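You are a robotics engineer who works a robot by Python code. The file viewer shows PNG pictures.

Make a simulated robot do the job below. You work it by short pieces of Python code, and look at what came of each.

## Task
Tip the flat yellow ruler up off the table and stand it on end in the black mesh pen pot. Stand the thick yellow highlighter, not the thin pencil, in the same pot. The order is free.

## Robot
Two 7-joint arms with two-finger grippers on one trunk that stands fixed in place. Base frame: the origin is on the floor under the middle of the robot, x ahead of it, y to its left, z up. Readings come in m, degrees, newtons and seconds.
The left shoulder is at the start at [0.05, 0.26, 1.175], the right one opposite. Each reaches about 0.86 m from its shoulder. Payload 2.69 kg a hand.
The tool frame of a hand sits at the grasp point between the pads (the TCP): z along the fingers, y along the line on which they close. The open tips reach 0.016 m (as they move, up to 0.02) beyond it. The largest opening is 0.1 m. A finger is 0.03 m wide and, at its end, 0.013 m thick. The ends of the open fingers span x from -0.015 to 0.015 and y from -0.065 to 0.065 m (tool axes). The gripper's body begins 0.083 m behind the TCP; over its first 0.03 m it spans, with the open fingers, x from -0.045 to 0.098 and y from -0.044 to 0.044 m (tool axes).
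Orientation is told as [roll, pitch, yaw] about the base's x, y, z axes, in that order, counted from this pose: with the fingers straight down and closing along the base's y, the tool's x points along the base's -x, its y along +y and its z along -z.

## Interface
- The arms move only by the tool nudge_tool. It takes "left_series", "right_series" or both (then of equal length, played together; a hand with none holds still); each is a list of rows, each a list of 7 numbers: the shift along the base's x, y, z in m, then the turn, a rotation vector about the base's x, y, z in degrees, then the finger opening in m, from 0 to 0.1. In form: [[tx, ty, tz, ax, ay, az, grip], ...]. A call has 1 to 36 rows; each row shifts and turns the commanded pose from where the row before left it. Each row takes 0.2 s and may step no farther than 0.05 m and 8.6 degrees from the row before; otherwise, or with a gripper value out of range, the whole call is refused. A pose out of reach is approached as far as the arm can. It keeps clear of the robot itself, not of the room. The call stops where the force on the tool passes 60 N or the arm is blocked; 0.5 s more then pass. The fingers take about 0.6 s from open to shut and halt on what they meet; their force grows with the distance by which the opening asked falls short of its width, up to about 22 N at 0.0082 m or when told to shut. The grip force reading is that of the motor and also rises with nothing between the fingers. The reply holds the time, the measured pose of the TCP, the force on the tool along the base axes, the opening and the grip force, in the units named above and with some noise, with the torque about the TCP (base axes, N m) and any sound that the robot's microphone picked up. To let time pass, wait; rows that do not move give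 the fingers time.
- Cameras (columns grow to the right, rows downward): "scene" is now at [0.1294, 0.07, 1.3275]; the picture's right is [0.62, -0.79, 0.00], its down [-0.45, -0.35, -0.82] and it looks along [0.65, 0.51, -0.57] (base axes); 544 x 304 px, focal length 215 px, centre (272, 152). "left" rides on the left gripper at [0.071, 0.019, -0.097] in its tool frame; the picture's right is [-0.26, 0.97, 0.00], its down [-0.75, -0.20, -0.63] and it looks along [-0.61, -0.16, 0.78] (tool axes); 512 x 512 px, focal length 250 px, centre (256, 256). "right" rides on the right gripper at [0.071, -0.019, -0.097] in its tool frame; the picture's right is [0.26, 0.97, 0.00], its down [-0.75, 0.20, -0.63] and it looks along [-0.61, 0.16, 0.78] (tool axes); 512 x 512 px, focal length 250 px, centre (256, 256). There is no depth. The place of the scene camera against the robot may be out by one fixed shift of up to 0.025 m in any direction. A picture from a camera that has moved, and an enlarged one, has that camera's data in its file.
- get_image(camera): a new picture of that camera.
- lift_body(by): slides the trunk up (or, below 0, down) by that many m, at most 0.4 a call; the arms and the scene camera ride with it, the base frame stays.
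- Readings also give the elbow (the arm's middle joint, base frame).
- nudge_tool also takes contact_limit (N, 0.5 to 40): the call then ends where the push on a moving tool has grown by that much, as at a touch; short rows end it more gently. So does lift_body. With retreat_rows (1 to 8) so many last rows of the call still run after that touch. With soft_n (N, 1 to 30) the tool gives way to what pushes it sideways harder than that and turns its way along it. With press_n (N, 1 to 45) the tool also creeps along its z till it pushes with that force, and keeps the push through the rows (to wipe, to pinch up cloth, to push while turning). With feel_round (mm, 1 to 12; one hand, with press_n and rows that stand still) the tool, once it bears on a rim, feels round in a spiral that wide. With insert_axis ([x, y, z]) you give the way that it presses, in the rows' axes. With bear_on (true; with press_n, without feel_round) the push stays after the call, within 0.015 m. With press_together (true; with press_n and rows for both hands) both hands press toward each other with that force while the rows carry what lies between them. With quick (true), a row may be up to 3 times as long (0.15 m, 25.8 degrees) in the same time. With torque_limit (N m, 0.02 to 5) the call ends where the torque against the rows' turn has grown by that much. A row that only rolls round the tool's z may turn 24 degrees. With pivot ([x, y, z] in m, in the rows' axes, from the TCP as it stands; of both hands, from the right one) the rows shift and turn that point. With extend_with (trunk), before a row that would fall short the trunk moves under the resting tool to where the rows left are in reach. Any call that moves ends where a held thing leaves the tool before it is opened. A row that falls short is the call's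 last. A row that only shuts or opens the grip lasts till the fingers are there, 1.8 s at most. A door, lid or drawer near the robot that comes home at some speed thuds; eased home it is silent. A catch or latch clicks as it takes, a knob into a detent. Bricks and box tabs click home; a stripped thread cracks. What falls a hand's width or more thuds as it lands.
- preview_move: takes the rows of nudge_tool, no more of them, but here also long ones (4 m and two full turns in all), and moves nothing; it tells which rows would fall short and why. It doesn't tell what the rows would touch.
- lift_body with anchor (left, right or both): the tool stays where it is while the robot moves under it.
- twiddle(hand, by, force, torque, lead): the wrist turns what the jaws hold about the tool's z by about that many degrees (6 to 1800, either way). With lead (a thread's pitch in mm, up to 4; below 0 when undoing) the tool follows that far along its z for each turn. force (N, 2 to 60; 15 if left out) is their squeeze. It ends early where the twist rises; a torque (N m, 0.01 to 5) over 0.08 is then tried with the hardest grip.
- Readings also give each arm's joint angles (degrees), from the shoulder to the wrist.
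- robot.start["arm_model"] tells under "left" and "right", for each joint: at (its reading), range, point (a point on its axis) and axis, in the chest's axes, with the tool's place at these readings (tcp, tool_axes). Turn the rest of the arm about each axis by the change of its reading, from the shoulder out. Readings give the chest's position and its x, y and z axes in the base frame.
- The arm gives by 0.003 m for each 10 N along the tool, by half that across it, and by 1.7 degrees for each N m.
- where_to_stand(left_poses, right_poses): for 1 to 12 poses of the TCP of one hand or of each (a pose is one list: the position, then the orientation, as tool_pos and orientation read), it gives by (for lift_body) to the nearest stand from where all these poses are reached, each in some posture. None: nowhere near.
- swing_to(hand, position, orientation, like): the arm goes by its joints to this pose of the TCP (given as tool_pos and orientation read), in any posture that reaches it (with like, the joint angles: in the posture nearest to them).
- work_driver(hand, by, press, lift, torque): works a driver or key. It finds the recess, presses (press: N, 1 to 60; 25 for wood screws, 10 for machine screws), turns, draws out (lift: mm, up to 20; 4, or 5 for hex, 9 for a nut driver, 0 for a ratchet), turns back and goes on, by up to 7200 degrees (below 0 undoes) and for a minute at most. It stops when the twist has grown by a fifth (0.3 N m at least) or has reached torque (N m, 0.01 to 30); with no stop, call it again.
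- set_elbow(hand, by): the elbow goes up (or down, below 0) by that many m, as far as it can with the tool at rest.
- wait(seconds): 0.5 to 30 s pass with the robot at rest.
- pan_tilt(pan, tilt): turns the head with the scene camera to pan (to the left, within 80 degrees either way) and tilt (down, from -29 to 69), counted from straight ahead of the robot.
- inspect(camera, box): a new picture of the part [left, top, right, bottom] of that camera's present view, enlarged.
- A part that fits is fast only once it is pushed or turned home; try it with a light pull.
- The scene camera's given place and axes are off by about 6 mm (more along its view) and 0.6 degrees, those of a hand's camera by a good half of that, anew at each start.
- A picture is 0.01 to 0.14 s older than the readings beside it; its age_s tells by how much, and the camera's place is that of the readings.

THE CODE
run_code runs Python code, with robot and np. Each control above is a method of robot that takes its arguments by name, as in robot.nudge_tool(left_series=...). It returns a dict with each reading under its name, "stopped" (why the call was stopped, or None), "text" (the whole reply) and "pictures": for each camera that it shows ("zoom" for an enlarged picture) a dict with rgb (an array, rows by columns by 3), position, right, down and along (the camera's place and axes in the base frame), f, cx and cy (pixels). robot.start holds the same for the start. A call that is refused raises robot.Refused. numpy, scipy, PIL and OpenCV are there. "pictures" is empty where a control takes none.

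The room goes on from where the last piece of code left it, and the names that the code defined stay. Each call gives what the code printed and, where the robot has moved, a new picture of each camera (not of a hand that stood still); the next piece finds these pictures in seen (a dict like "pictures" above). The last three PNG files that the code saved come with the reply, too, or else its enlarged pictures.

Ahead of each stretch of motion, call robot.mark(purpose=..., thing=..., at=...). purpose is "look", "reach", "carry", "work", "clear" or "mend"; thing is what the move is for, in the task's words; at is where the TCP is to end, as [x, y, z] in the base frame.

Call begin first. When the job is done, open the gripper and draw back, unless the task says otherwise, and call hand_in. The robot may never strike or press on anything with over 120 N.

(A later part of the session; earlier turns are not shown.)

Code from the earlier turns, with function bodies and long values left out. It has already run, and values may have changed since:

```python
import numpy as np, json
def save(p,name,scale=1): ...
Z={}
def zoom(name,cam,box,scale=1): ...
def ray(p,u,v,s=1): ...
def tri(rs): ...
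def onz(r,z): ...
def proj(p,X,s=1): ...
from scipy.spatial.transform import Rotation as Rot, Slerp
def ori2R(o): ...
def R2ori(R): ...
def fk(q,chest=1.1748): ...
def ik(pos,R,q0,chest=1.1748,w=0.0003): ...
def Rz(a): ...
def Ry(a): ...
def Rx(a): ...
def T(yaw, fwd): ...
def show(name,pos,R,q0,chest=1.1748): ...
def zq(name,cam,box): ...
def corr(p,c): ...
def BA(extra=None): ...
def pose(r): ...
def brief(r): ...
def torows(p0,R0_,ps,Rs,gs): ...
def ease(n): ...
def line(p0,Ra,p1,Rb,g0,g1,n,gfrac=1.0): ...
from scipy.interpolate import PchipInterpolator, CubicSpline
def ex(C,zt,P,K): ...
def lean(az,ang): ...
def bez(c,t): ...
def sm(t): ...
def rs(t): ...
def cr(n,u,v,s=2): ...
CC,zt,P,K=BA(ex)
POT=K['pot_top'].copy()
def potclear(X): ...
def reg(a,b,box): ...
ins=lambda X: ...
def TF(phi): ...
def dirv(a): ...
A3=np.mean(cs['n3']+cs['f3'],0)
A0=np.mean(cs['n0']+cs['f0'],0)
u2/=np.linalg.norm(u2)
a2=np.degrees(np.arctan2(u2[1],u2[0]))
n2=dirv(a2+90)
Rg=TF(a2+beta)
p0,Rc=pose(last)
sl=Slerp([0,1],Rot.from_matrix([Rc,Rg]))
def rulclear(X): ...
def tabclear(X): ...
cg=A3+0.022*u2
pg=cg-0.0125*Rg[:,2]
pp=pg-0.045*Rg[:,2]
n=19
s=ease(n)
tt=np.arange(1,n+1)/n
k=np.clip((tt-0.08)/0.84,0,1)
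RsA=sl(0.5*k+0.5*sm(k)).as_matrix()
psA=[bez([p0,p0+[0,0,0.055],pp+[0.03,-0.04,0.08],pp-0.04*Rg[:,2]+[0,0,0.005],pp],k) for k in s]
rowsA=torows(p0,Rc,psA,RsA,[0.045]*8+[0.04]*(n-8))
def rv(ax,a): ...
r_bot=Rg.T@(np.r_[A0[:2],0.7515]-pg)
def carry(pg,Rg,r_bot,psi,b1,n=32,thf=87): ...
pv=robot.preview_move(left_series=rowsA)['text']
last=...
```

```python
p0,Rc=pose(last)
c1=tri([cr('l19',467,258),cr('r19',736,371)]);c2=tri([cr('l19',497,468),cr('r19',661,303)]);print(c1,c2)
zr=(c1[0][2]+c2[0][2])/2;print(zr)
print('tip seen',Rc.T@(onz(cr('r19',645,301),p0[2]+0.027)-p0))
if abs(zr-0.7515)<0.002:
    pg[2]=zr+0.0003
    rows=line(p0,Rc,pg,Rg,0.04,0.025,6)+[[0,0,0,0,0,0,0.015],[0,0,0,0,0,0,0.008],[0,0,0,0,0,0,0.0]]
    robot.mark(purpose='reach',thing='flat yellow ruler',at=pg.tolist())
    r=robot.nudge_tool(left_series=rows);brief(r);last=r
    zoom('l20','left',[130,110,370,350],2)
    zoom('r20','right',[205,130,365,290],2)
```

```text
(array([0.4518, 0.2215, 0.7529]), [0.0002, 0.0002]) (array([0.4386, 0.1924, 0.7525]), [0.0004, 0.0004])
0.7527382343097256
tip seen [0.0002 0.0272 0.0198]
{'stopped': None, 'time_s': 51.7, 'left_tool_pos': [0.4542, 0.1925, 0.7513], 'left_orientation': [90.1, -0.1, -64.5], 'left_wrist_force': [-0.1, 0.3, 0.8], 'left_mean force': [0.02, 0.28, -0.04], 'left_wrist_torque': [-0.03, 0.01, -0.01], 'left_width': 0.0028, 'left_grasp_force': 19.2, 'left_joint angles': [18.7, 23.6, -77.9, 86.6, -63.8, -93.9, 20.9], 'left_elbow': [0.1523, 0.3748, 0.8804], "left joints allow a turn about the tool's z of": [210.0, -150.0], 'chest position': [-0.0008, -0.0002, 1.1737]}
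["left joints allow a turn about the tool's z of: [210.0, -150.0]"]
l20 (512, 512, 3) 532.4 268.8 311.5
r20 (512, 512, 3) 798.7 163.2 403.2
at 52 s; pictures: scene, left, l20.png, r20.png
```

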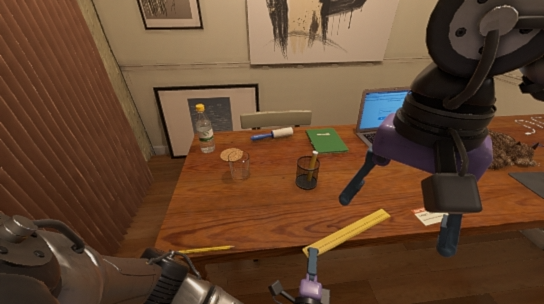

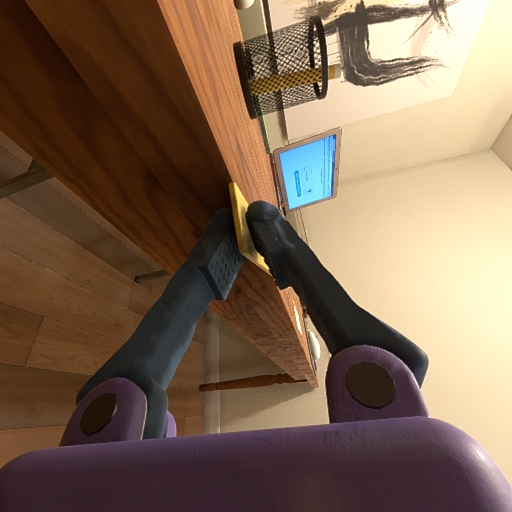

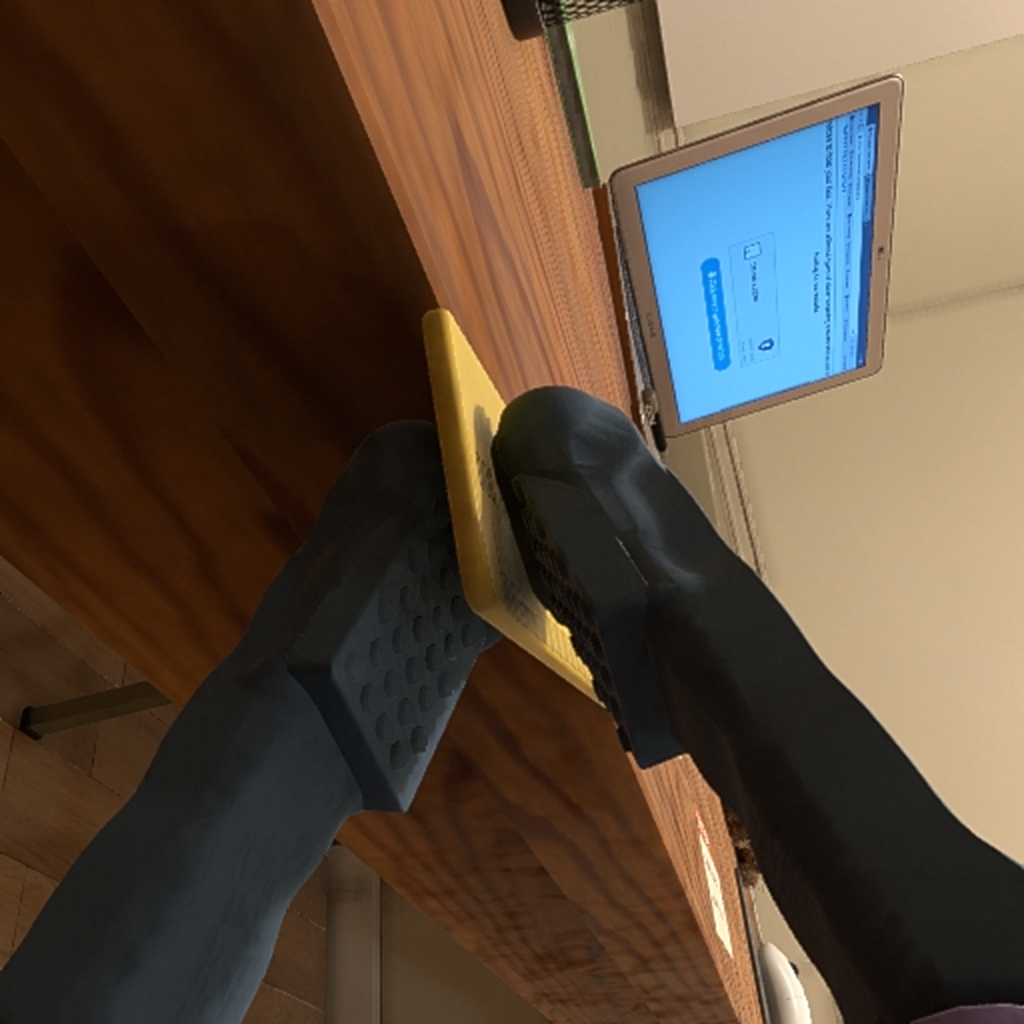

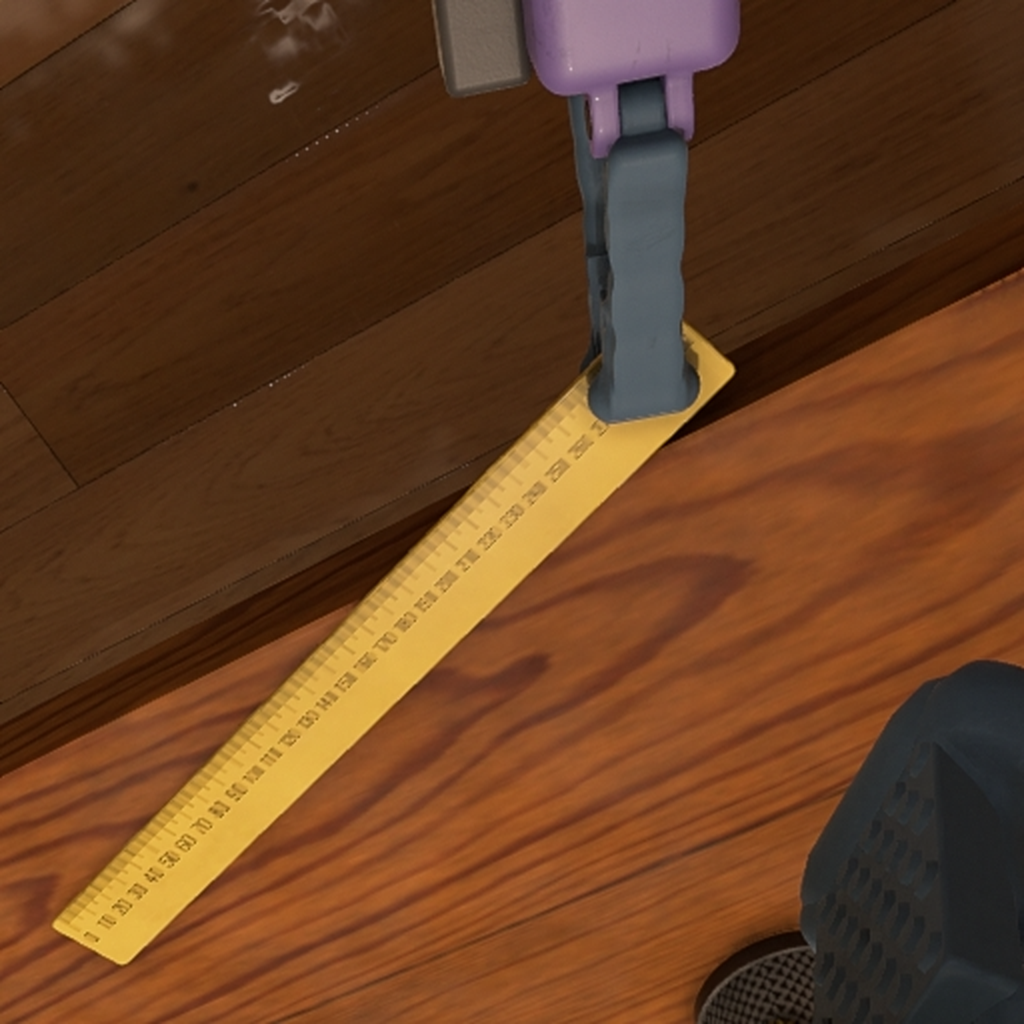

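```python
p0,Rc=pose(last)
r_bot=Rc.T@(np.r_[A0[:2],0.7515]-p0);r_top=Rc.T@(np.r_[A3[:2],0.7515]-p0)
psi=30;b1=np.r_[POT[:2],0.885]+0.018*dirv(psi+90)
psC,RsC,bs=carry(p0,Rc,r_bot,psi,b1)
rowsC=torows(p0,Rc,psC,RsC,[0]*32)
pv=robot.preview_move(left_series=rowsC+[[0,0.015,-0.13,0,0,0,0]])['text'];print(pv)
if pv.startswith('every'):
    robot.mark(purpose='carry',thing='flat yellow ruler',at=psC[-1].tolist())
    r=robot.nudge_tool(left_series=rowsC[:13]);brief(r);last=r
    zoom('l21','left',[130,110,370,350],2)
    zoom('s21','scene',[230,120,430,240],2)
    p0,Rc=pose(last);print(proj(corr(Z['s21'],CC['s']),p0+Rc@r_bot,2))
```

```text
every row is in reach
{'stopped': None, 'time_s': 54.7, 'left_tool_pos': [0.5891, 0.306, 0.9756], 'left_orientation': [59.0, 31.0, -104.5], 'left_wrist_force': [-0.1, 0.1, -0.2], 'left_wrist_torque': [0.03, 0.06, 0.0], 'left_width': 0.0028, 'left_grasp_force': 19.1, 'left_joint angles': [55.0, 61.6, -68.1, 117.4, 11.7, -58.8, -50.8], 'left_elbow': [0.1951, 0.5417, 1.081], "left joints allow a turn about the tool's z of": [160.0, -270.0], 'chest position': [-0.0008, -0.0002, 1.1738]}
["left joints allow a turn about the tool's z of: [160.0, -270.0]"]
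l21 (512, 512, 3) 532.4 268.8 311.5
s21 (304, 544, 3) 544.9 125.1 81.1
[747.6886 418.1205]
at 55 s; pictures: scene, left, l21.png, s21.png
```

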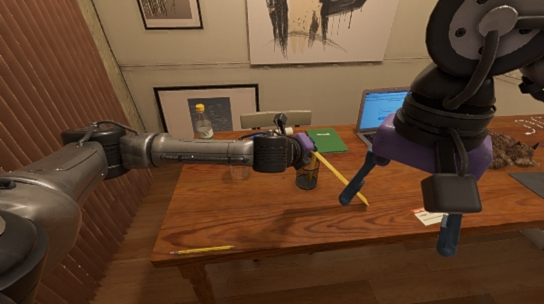

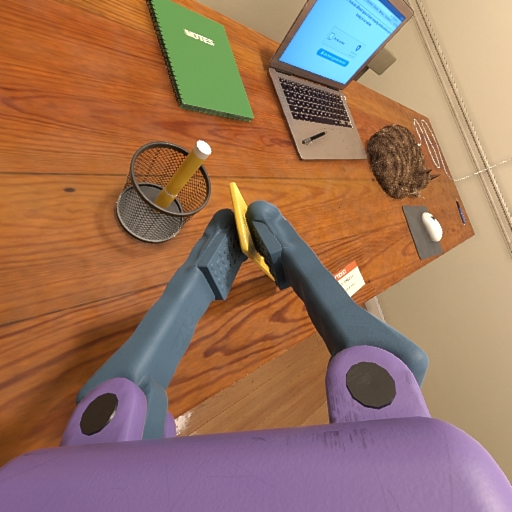

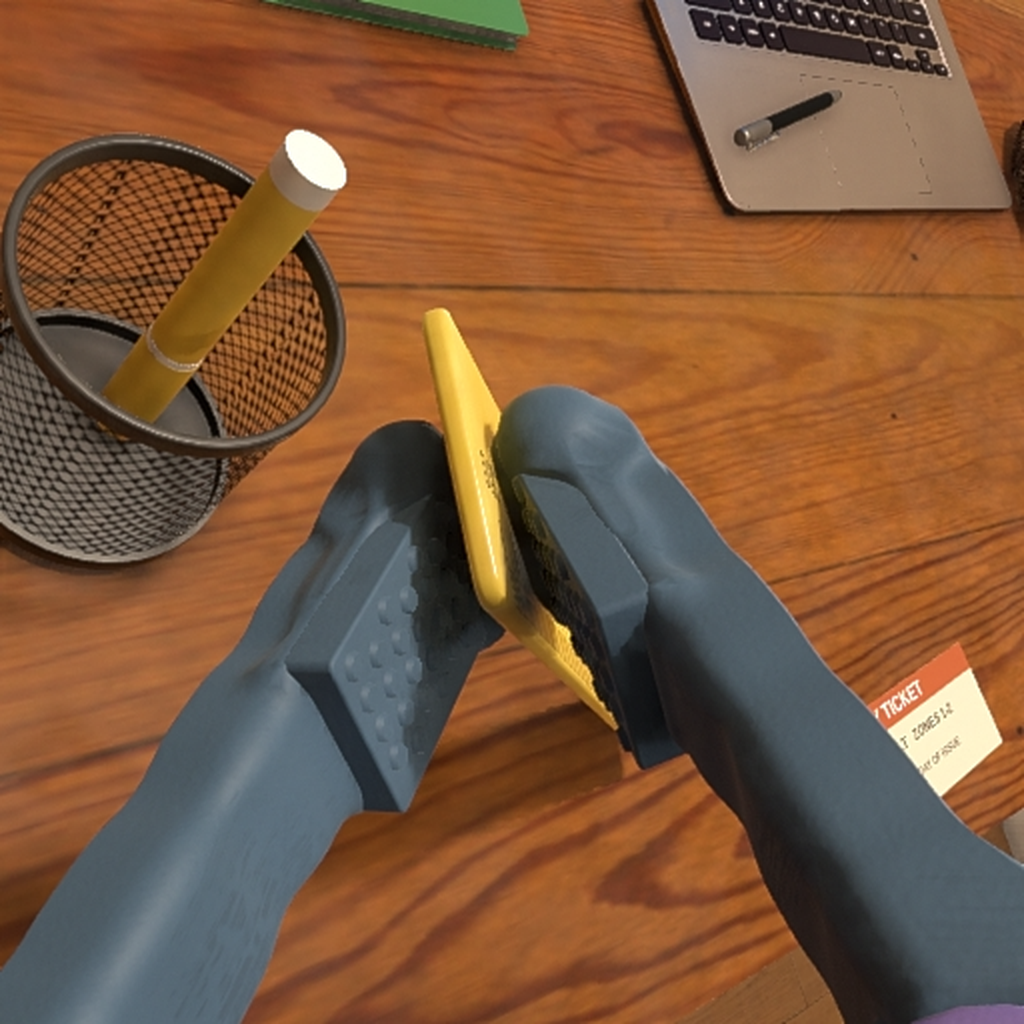

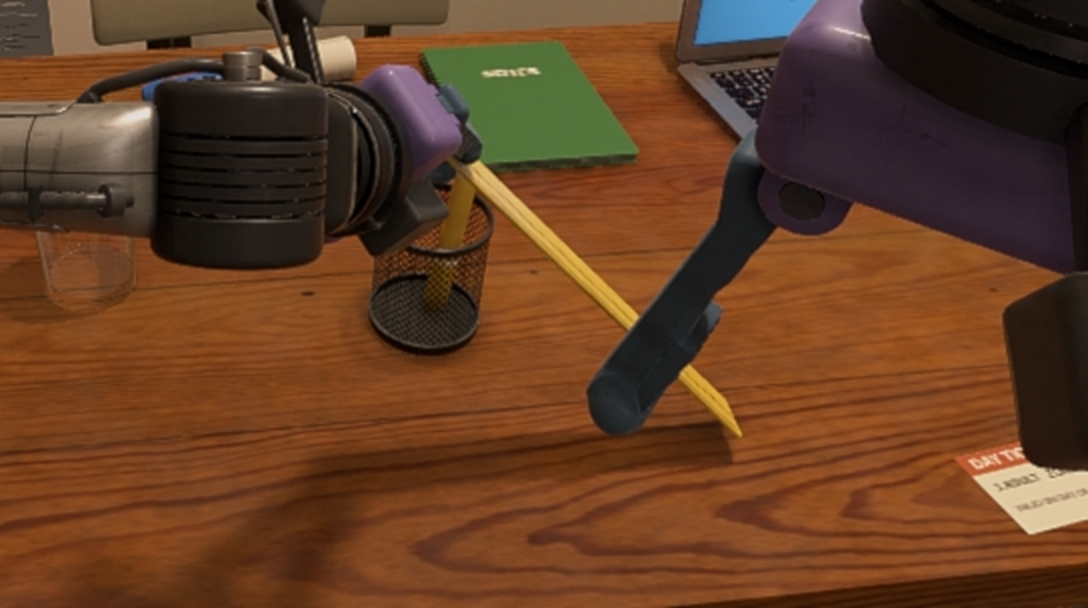

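```python
Z['l21f']=seen['left']
print('hl top',tri([cr('l21',316,160),cr('s13',241,16)]),'bot',onz(cr('l21f',162,202,1),0.755),onz(cr('s12',556,483),0.755))
r=robot.nudge_tool(left_series=rowsC[13:]);brief(r);last=r
zoom('l22','left',[180,170,360,350],2)
zoom('s22','scene',[262,135,362,195],2)
zoom('r22','right',[285,270,385,370],2)
p0,Rc=pose(last);print(p0+Rc@r_bot,proj(corr(Z['s22'],CC['s']),p0+Rc@r_bot,2))
```

```text
hl top (array([0.7168, 0.3473, 0.8807]), [0.0, 0.0]) bot [0.7121 0.3509 0.755 ] [0.7032 0.3518 0.755 ]
{'stopped': None, 'time_s': 58.8, 'left_tool_pos': [0.6636, 0.3795, 1.1838], 'left_orientation': [4.9, 49.5, -146.2], 'left_wrist_force': [0.5, 0.2, -0.1], 'left_wrist_torque': [-0.03, 0.0, -0.01], 'left_width': 0.0028, 'left_grasp_force': 18.6, 'left_joint angles': [94.0, 47.0, -71.2, 87.3, 46.6, -88.9, -116.0], 'left_elbow': [0.2866, 0.4888, 1.1944], "left joints allow a turn about the tool's z of": [60.0, -350.0], 'chest position': [-0.0007, -0.0001, 1.1739]}
["left joints allow a turn about the tool's z of: [60.0, -350.0]"]
l22 (512, 512, 3) 709.9 216.2 244.6
s22 (304, 544, 3) 1089.8 69.3 86.1
r22 (512, 512, 3) 1277.8 -148.5 -71.7
[0.6783 0.3694 0.8851] [463.4288 191.687 ]
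at 59 s; pictures: scene, left, l22.png, s22.png, r22.png
```

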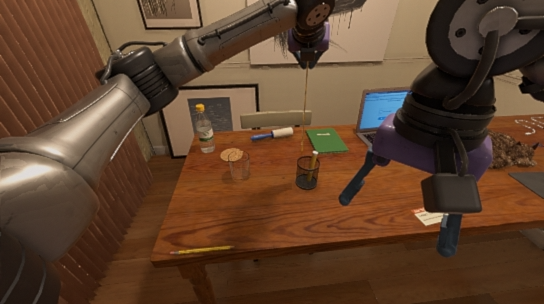

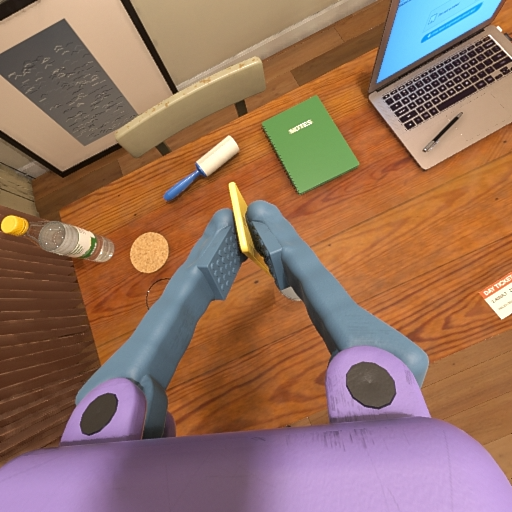

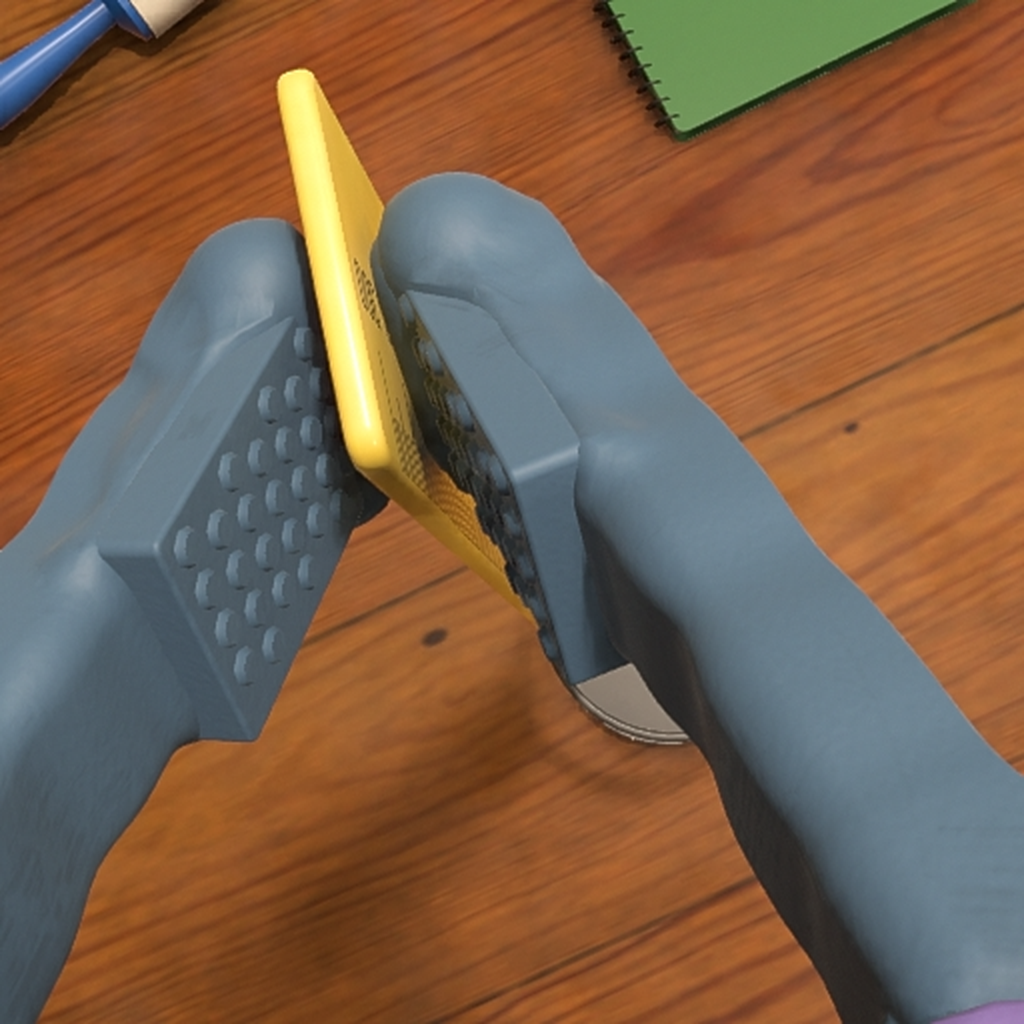

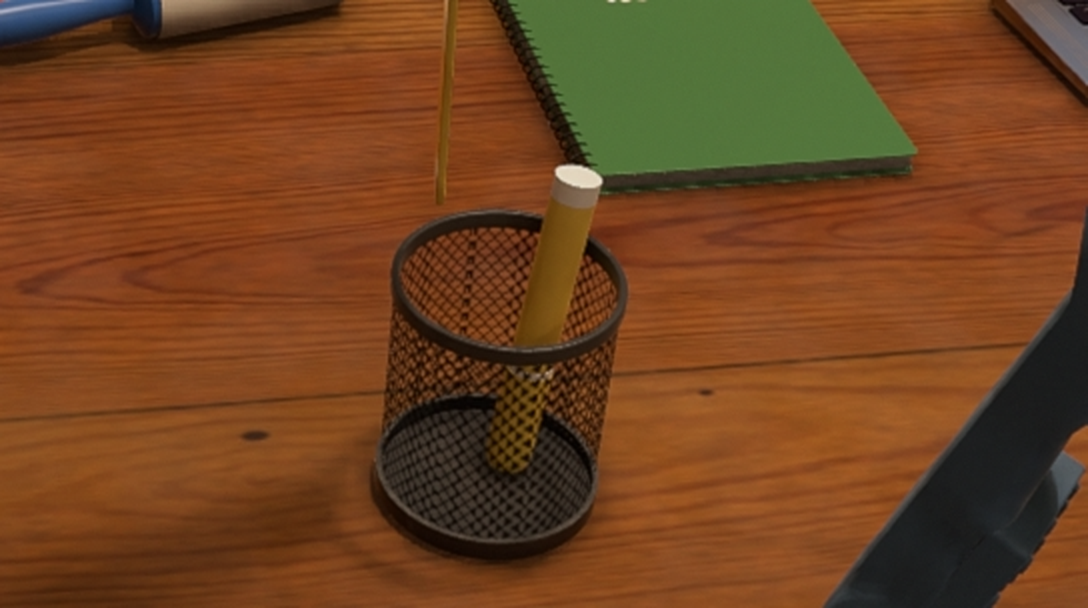

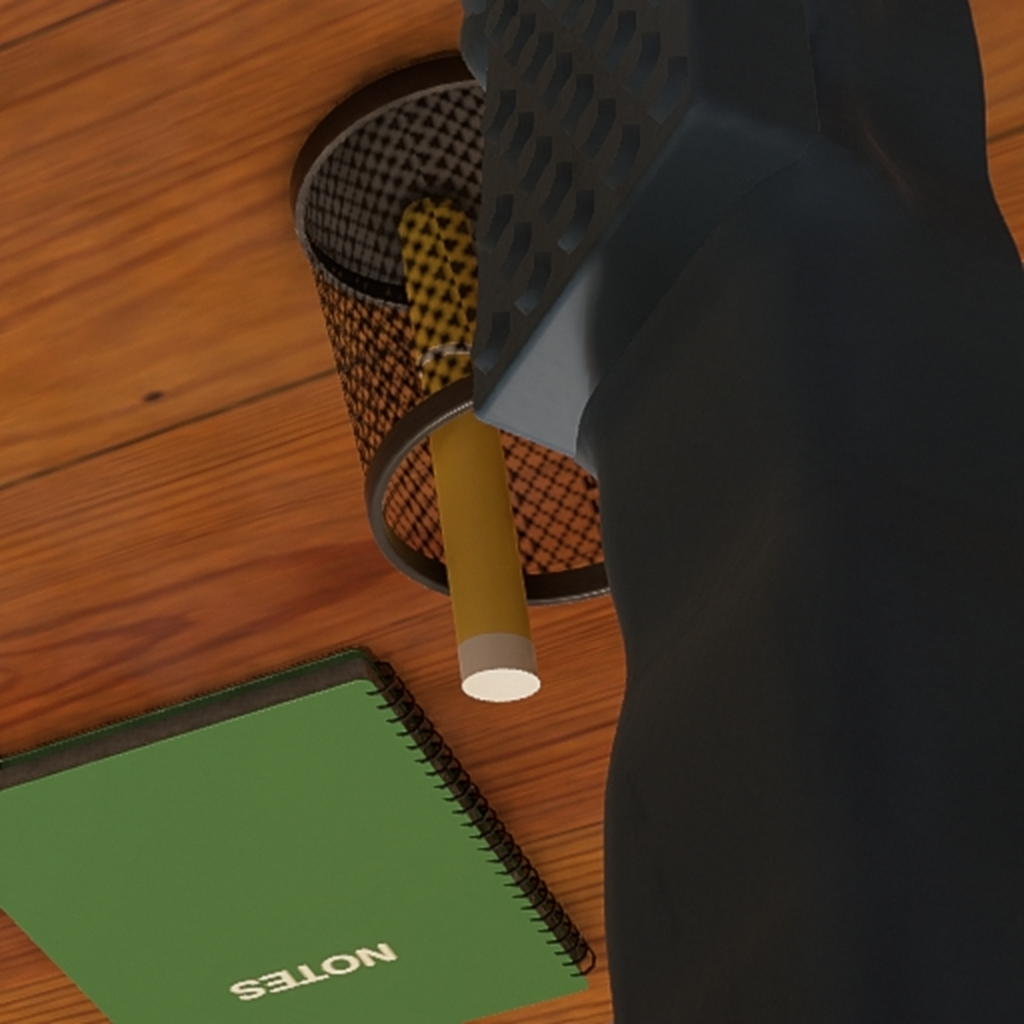

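```python
w=dirv(30);nn=dirv(120)
B=p0+Rc@r_bot
nc=onz(cr('s22',440,205),B[2]);rel=lambda X:np.array([(X-POT[:3])@w,(X-POT[:3])@nn,X[2]])
print('pred',rel(B),'near corner seen',rel(nc),'top',rel(p0+Rc@r_top))
pl=corr(Z['l22'],CC['l'])
tc=p0+Rc@r_top-0.017*w+0.0015*nn
print([proj(pl,tc+(nc+0.0015*nn-tc)*f,2) for f in (0,0.1,0.3,0.6,1)])
print('k3',proj(pl,P['k3'],2),'k4',proj(pl,P['k4'],2),'pot top s',proj(corr(Z['s22'],CC['s']),POT[:3],2))
print('hl',rel(np.array([0.7032,0.3518,0.755])),rel(onz(cr('s22',578,178),0.876)))
```

```text
pred [-0.0028  0.0187  0.8851] near corner seen [-0.0118  0.0263  0.8851] top [-0.0013  0.0353  1.1983]
[array([315.6999, 488.171 ]), array([394.9031, 536.4642]), array([480.534 , 588.6766]), array([541.5895, 625.9045]), array([580.8791, 649.8608])]
k3 [432.3503 632.6622] k4 [848.4604 422.7598] pot top s [508.5512 277.5304]
hl [ 0.0099 -0.009   0.755 ] [ 0.0245 -0.0211  0.876 ]
at 59 s; pictures: none, as the robot has not moved
```

```python
Bt=np.r_[POT[:2],B[2]]+0.002*w+0.0263*nn
r_bot=Rc.T@(Bt-p0)
Rf=lean(120,3.8)@Rc
b2=np.r_[POT[:2],0.761]+0.021*nn
n=11;s=ease(n);sl=Slerp([0,1],Rot.from_matrix([Rc,Rf]))
Rs=sl(np.clip(s,0,1)).as_matrix()
bs=[bez([Bt,np.r_[POT[:2],0.865]+0.014*nn,np.r_[POT[:2],0.81]+0.019*nn,b2],k) for k in s]
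ps=[b-R@r_bot for b,R in zip(bs,Rs)]
rows=torows(p0,Rc,ps,Rs,[0]*n)
pv=robot.preview_move(left_series=rows)['text'];print(pv)
if pv.startswith('every'):
    robot.mark(purpose='carry',thing='flat yellow ruler',at=(ps[-1]-[0,0,0.007]).tolist())
    r=robot.nudge_tool(left_series=rows);brief(r);last=r
    zoom('s23','scene',[262,135,362,195],2)
    zoom('r23','right',[285,270,385,370],2)
    zoom('l23','left',[180,170,360,350],2)
    p0,Rc=pose(last);print(rel(p0+Rc@r_bot),rel(p0+Rc@r_top),proj(corr(Z['s23'],CC['s']),p0+Rc@r_bot-0.016*w,2))
```

```text
every row is in reach
{'stopped': None, 'time_s': 61.4, 'left_tool_pos': [0.6546, 0.3905, 1.058], 'left_orientation': [10.4, 49.4, -142.2], 'left_wrist_force': [0.0, 0.2, 0.1], 'left_wrist_torque': [0.0, -0.01, 0.03], 'left_width': 0.0028, 'left_grasp_force': 18.9, 'left_joint angles': [79.7, 54.0, -73.2, 95.5, 39.5, -76.8, -105.0], 'left_elbow': [0.2572, 0.5157, 1.1422], "left joints allow a turn about the tool's z of": [80.0, -360.0], 'chest position': [-0.0008, -0.0002, 1.1739]}
["left joints allow a turn about the tool's z of: [80.0, -360.0]"]
s23 (304, 544, 3) 1089.8 69.3 86.1
r23 (512, 512, 3) 1277.8 -148.5 -71.7
l23 (512, 512, 3) 709.9 216.2 244.6
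[0.001  0.0217 0.7604] [-0.0037  0.0502  1.0724] [424.573  486.4402]
at 61 s; pictures: scene, left, s23.png, r23.png, l23.png
```

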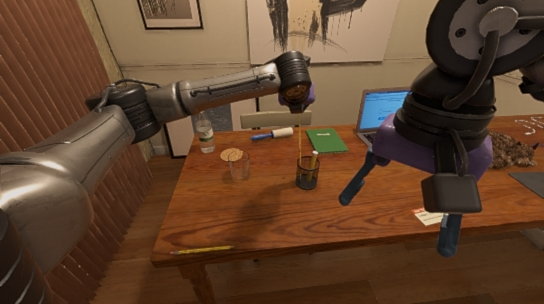

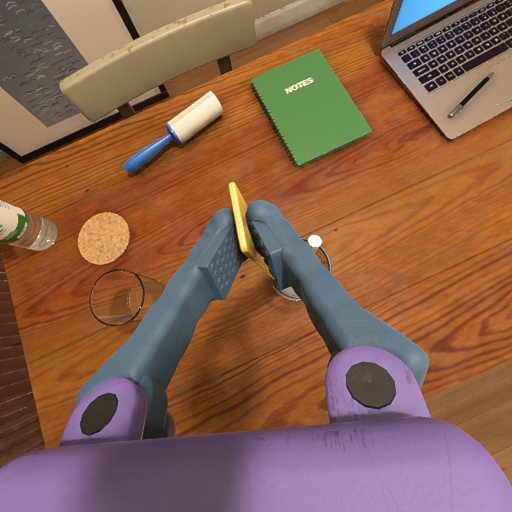

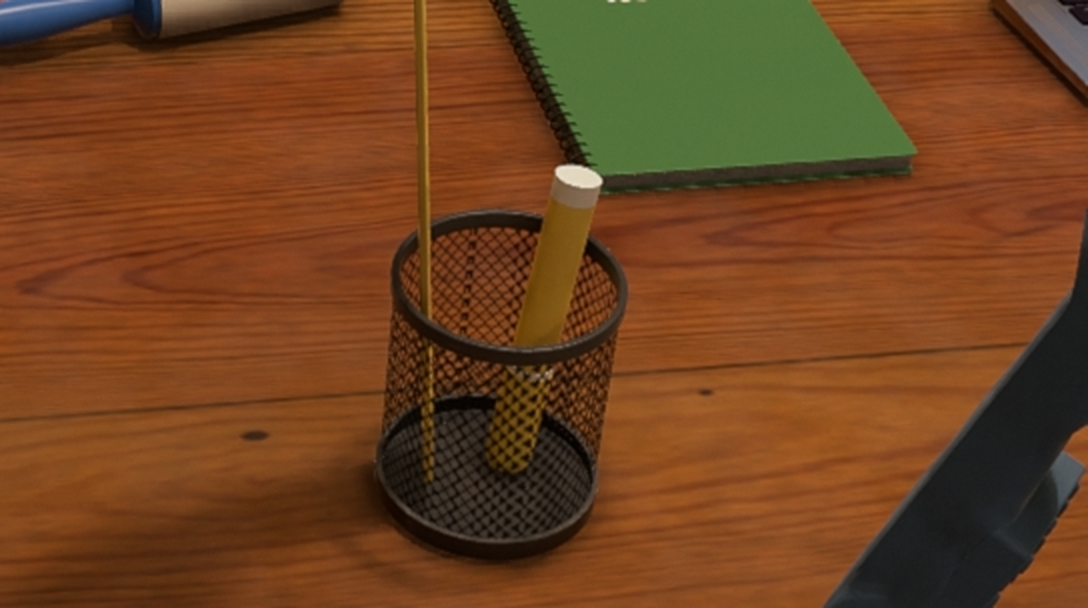

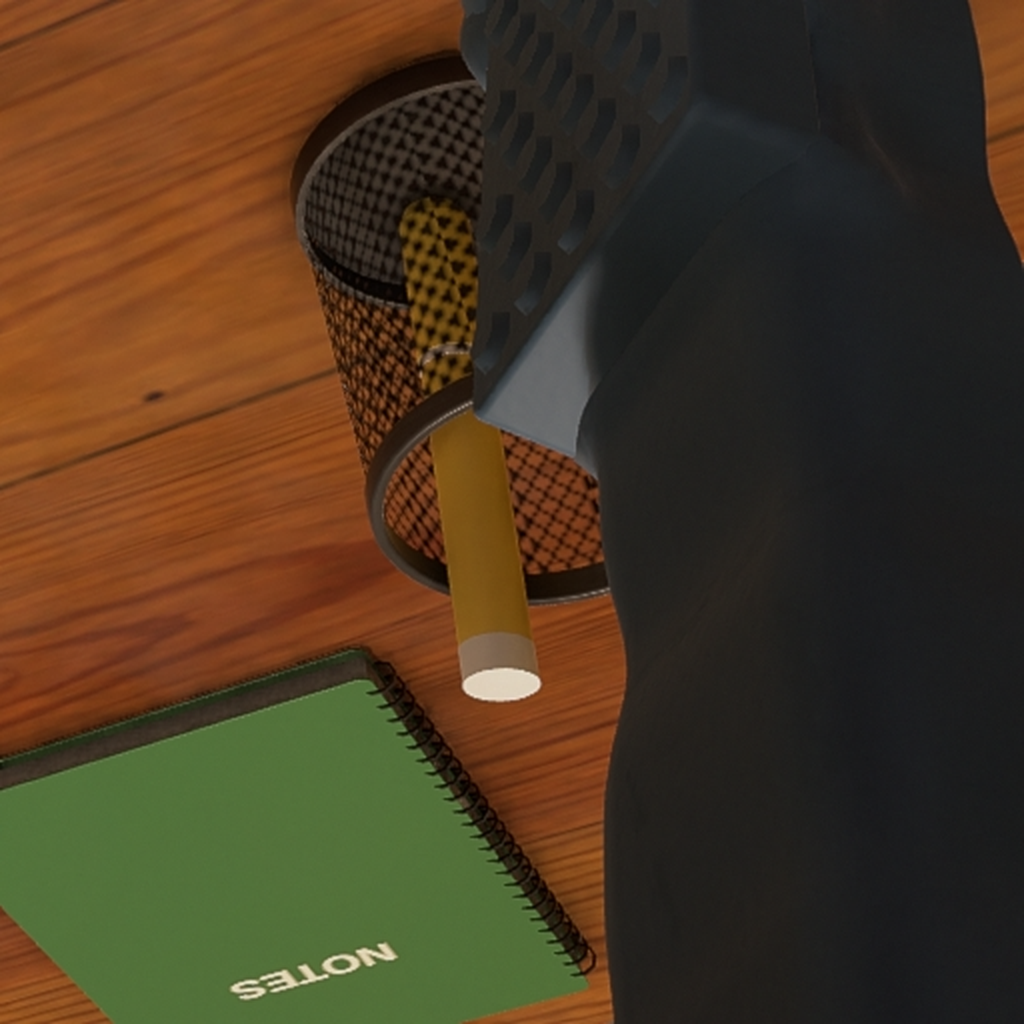

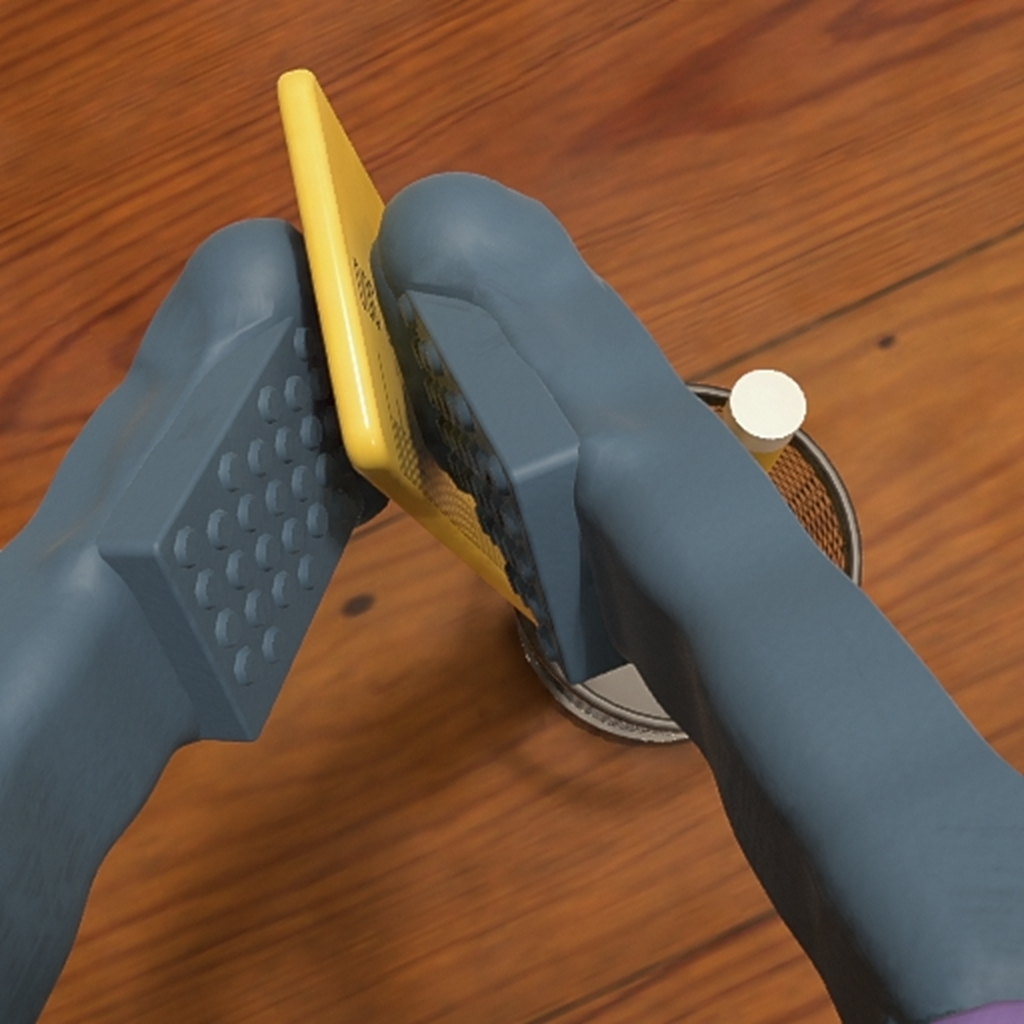

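```python
rows=[[*(0.001*nn[:2]),-0.0013,0,0,0,0]]*3+[[0,0,-0.001,0,0,0,0]]*7
r=robot.nudge_tool(left_series=rows,contact_limit=2);brief(r);last=r
zoom('s24','scene',[262,135,362,195],2)
p0,Rc=pose(last);print(rel(p0+Rc@r_bot),rel(p0+Rc@r_top))
```

```text
{'stopped': "stopped in row 10 (left hand): the force on the tool changed by as much as was asked; the commanded pose now lies on the row's line, as far along as the tool got", 'time_s': 64.1, 'left_tool_pos': [0.6545, 0.3946, 1.0504], 'left_orientation': [10.4, 49.4, -142.2], 'left_wrist_force': [-1.0, 0.0, 1.0], 'left_wrist_torque': [0.06, -0.02, -0.03], 'left_width': 0.0028, 'left_grasp_force': 18.9, 'left_joint angles': [78.7, 54.6, -73.4, 95.8, 38.9, -75.9, -104.5], 'left_elbow': [0.2538, 0.5179, 1.1366], "left joints allow a turn about the tool's z of": [80.0, -360.0], 'chest position': [-0.0009, -0.0002, 1.1739]}
["left joints allow a turn about the tool's z of: [80.0, -360.0]", "stopped in row 10 (left hand): the force on the tool changed by as much as was asked; the commanded pose now lies on the row's line, as far along as the tool got"]
s24 (304, 544, 3) 1089.8 69.3 86.1
[0.003  0.0253 0.7528] [-0.0017  0.0538  1.0648]
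at 64 s; pictures: scene, left, s24.png
```

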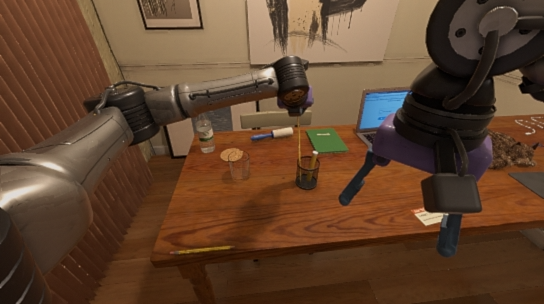

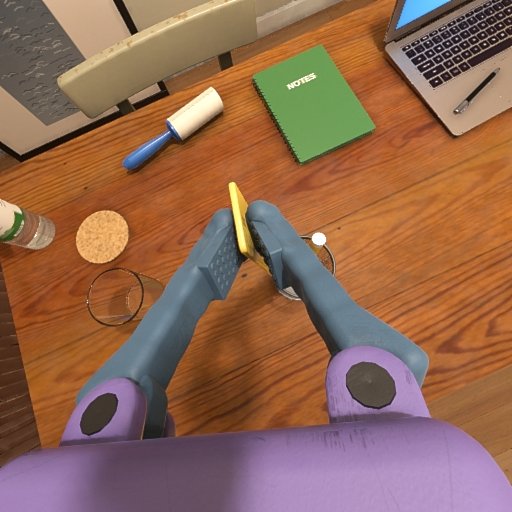

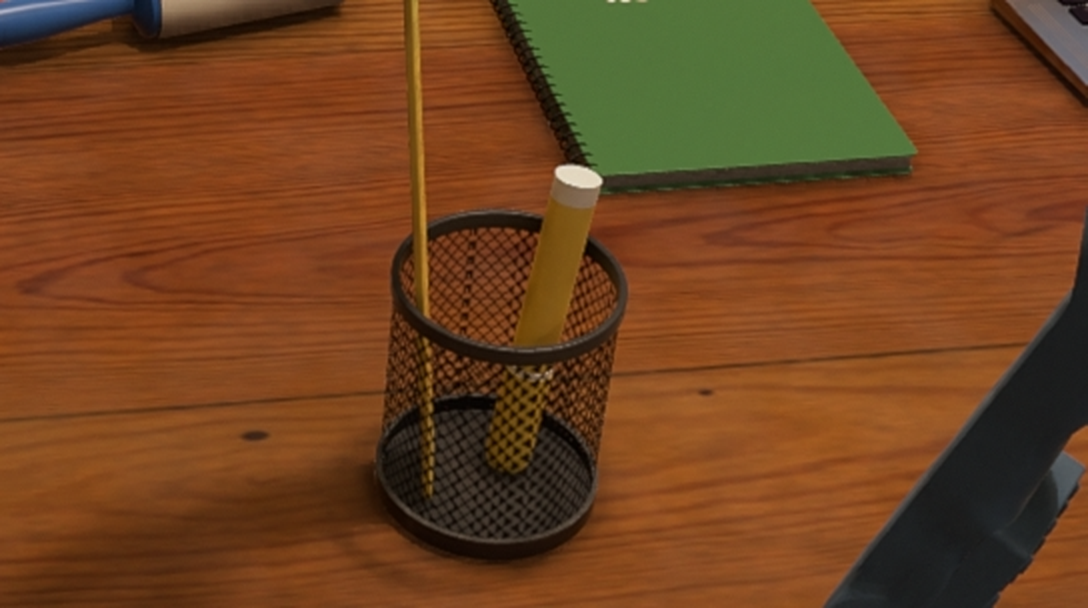

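```python
pe=p0+np.array([-0.11,-0.015,0.07])
robot.mark(purpose='clear',thing='flat yellow ruler',at=pe.tolist())
r=robot.nudge_tool(left_series=[[0,0,0,0,0,0,g] for g in (0.007,0.012,0.018,0.025,0.034,0.046,0.06)]);brief(r);last=r
zoom('s25','scene',[232,105,392,195],2)
zoom('l25','left',[180,170,360,350],2)
```

```text
{'stopped': None, 'time_s': 66.0, 'left_tool_pos': [0.6544, 0.3945, 1.05], 'left_orientation': [11.0, 49.2, -141.7], 'left_wrist_force': [0.4, -0.7, 0.2], 'left_mean force': [0.09, -0.14, -0.09], 'left_wrist_torque': [-0.02, -0.02, 0.01], 'left_width': 0.06, 'left_grasp_force': 0.1, 'left_joint angles': [78.5, 54.7, -73.3, 95.9, 38.9, -75.6, -104.2], 'left_elbow': [0.2533, 0.5182, 1.1394], "left joints allow a turn about the tool's z of": [80.0, -360.0], 'chest position': [-0.0008, -0.0002, 1.1739]}
["left joints allow a turn about the tool's z of: [80.0, -360.0]"]
s25 (304, 544, 3) 726.5 136.9 158.8
l25 (512, 512, 3) 709.9 216.2 244.6
at 66 s; pictures: scene, left, s25.png, l25.png
```

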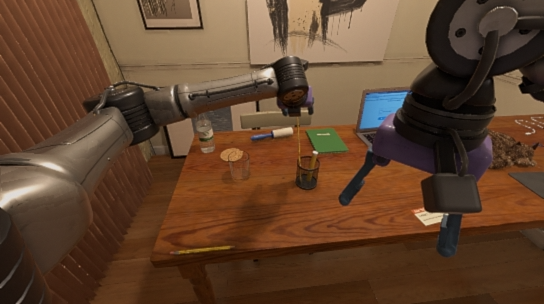

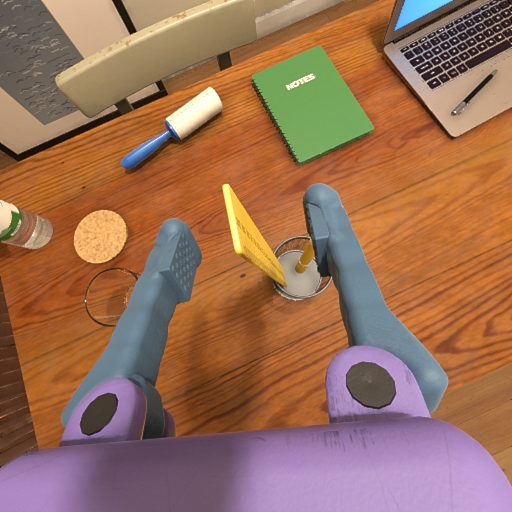

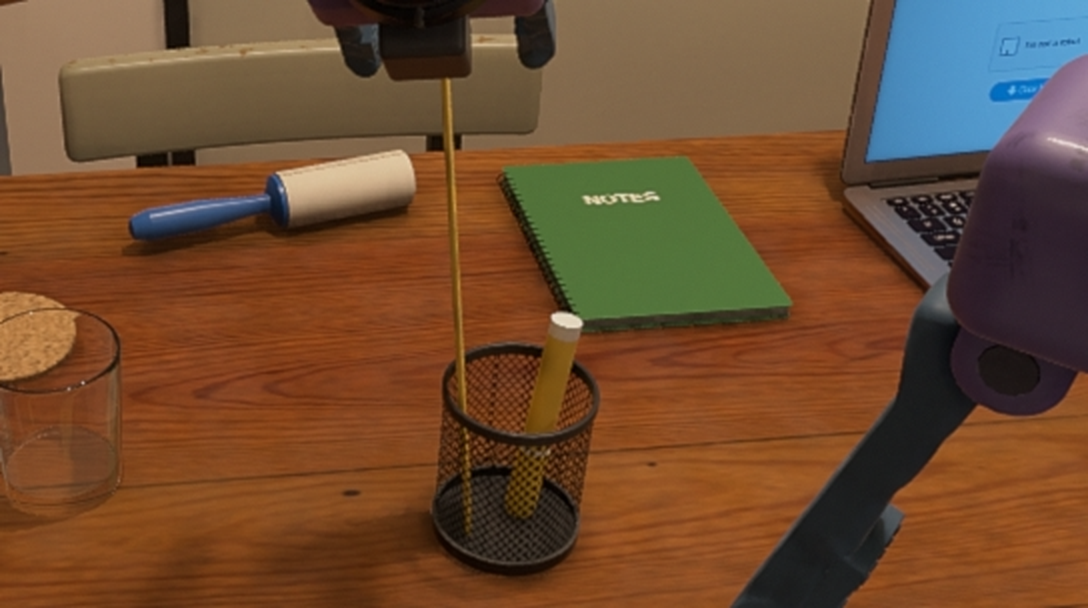

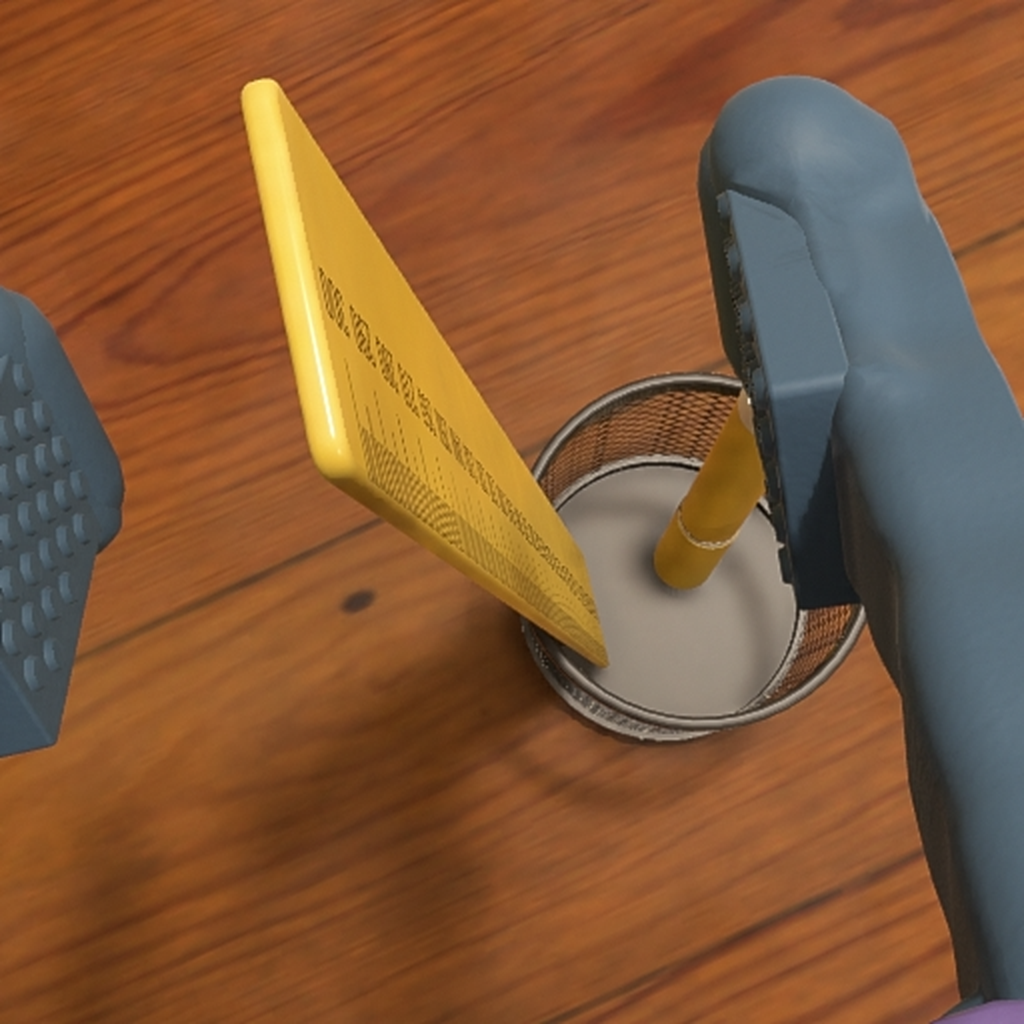

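```python
p0,Rc=pose(last)
pe=p0-0.12*w+0.01*nn+np.array([0,0,0.055])
rows=line(p0,Rc,pe,Rc,0.06,0.09,8,0.4)
pv=robot.preview_move(left_series=rows)['text'];print(pv)
if pv.startswith('every'):
    robot.mark(purpose='clear',thing='flat yellow ruler',at=pe.tolist())
    r=robot.nudge_tool(left_series=rows);brief(r)
    zoom('s26','scene',[232,105,392,195],2)
    r=robot.wait(seconds=2);last=r
    zoom('s27','scene',[232,105,392,195],2)
    zoom('l27','left',[150,60,350,260],2)
```

```text
every row is in reach
{'stopped': None, 'time_s': 68.0, 'left_tool_pos': [0.545, 0.3415, 1.1038], 'left_orientation': [11.2, 49.4, -141.5], 'left_wrist_force': [0.9, 0.2, -0.8], 'left_wrist_torque': [-0.01, -0.05, -0.03], 'left_width': 0.0905, 'left_grasp_force': 0.0, 'left_joint angles': [82.0, 60.5, -69.1, 120.8, 43.7, -94.2, -95.2], 'left_elbow': [0.2294, 0.5385, 1.1549], "left joints allow a turn about the tool's z of": [80.0, -350.0], 'chest position': [-0.0009, -0.0002, 1.1739]}
["left joints allow a turn about the tool's z of: [80.0, -350.0]"]
s26 (304, 544, 3) 726.5 136.9 158.8
s27 (304, 544, 3) 726.5 136.9 158.8
l27 (512, 512, 3) 638.9 271.4 501.8
at 70 s; pictures: scene, left, s26.png, s27.png, l27.png
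```

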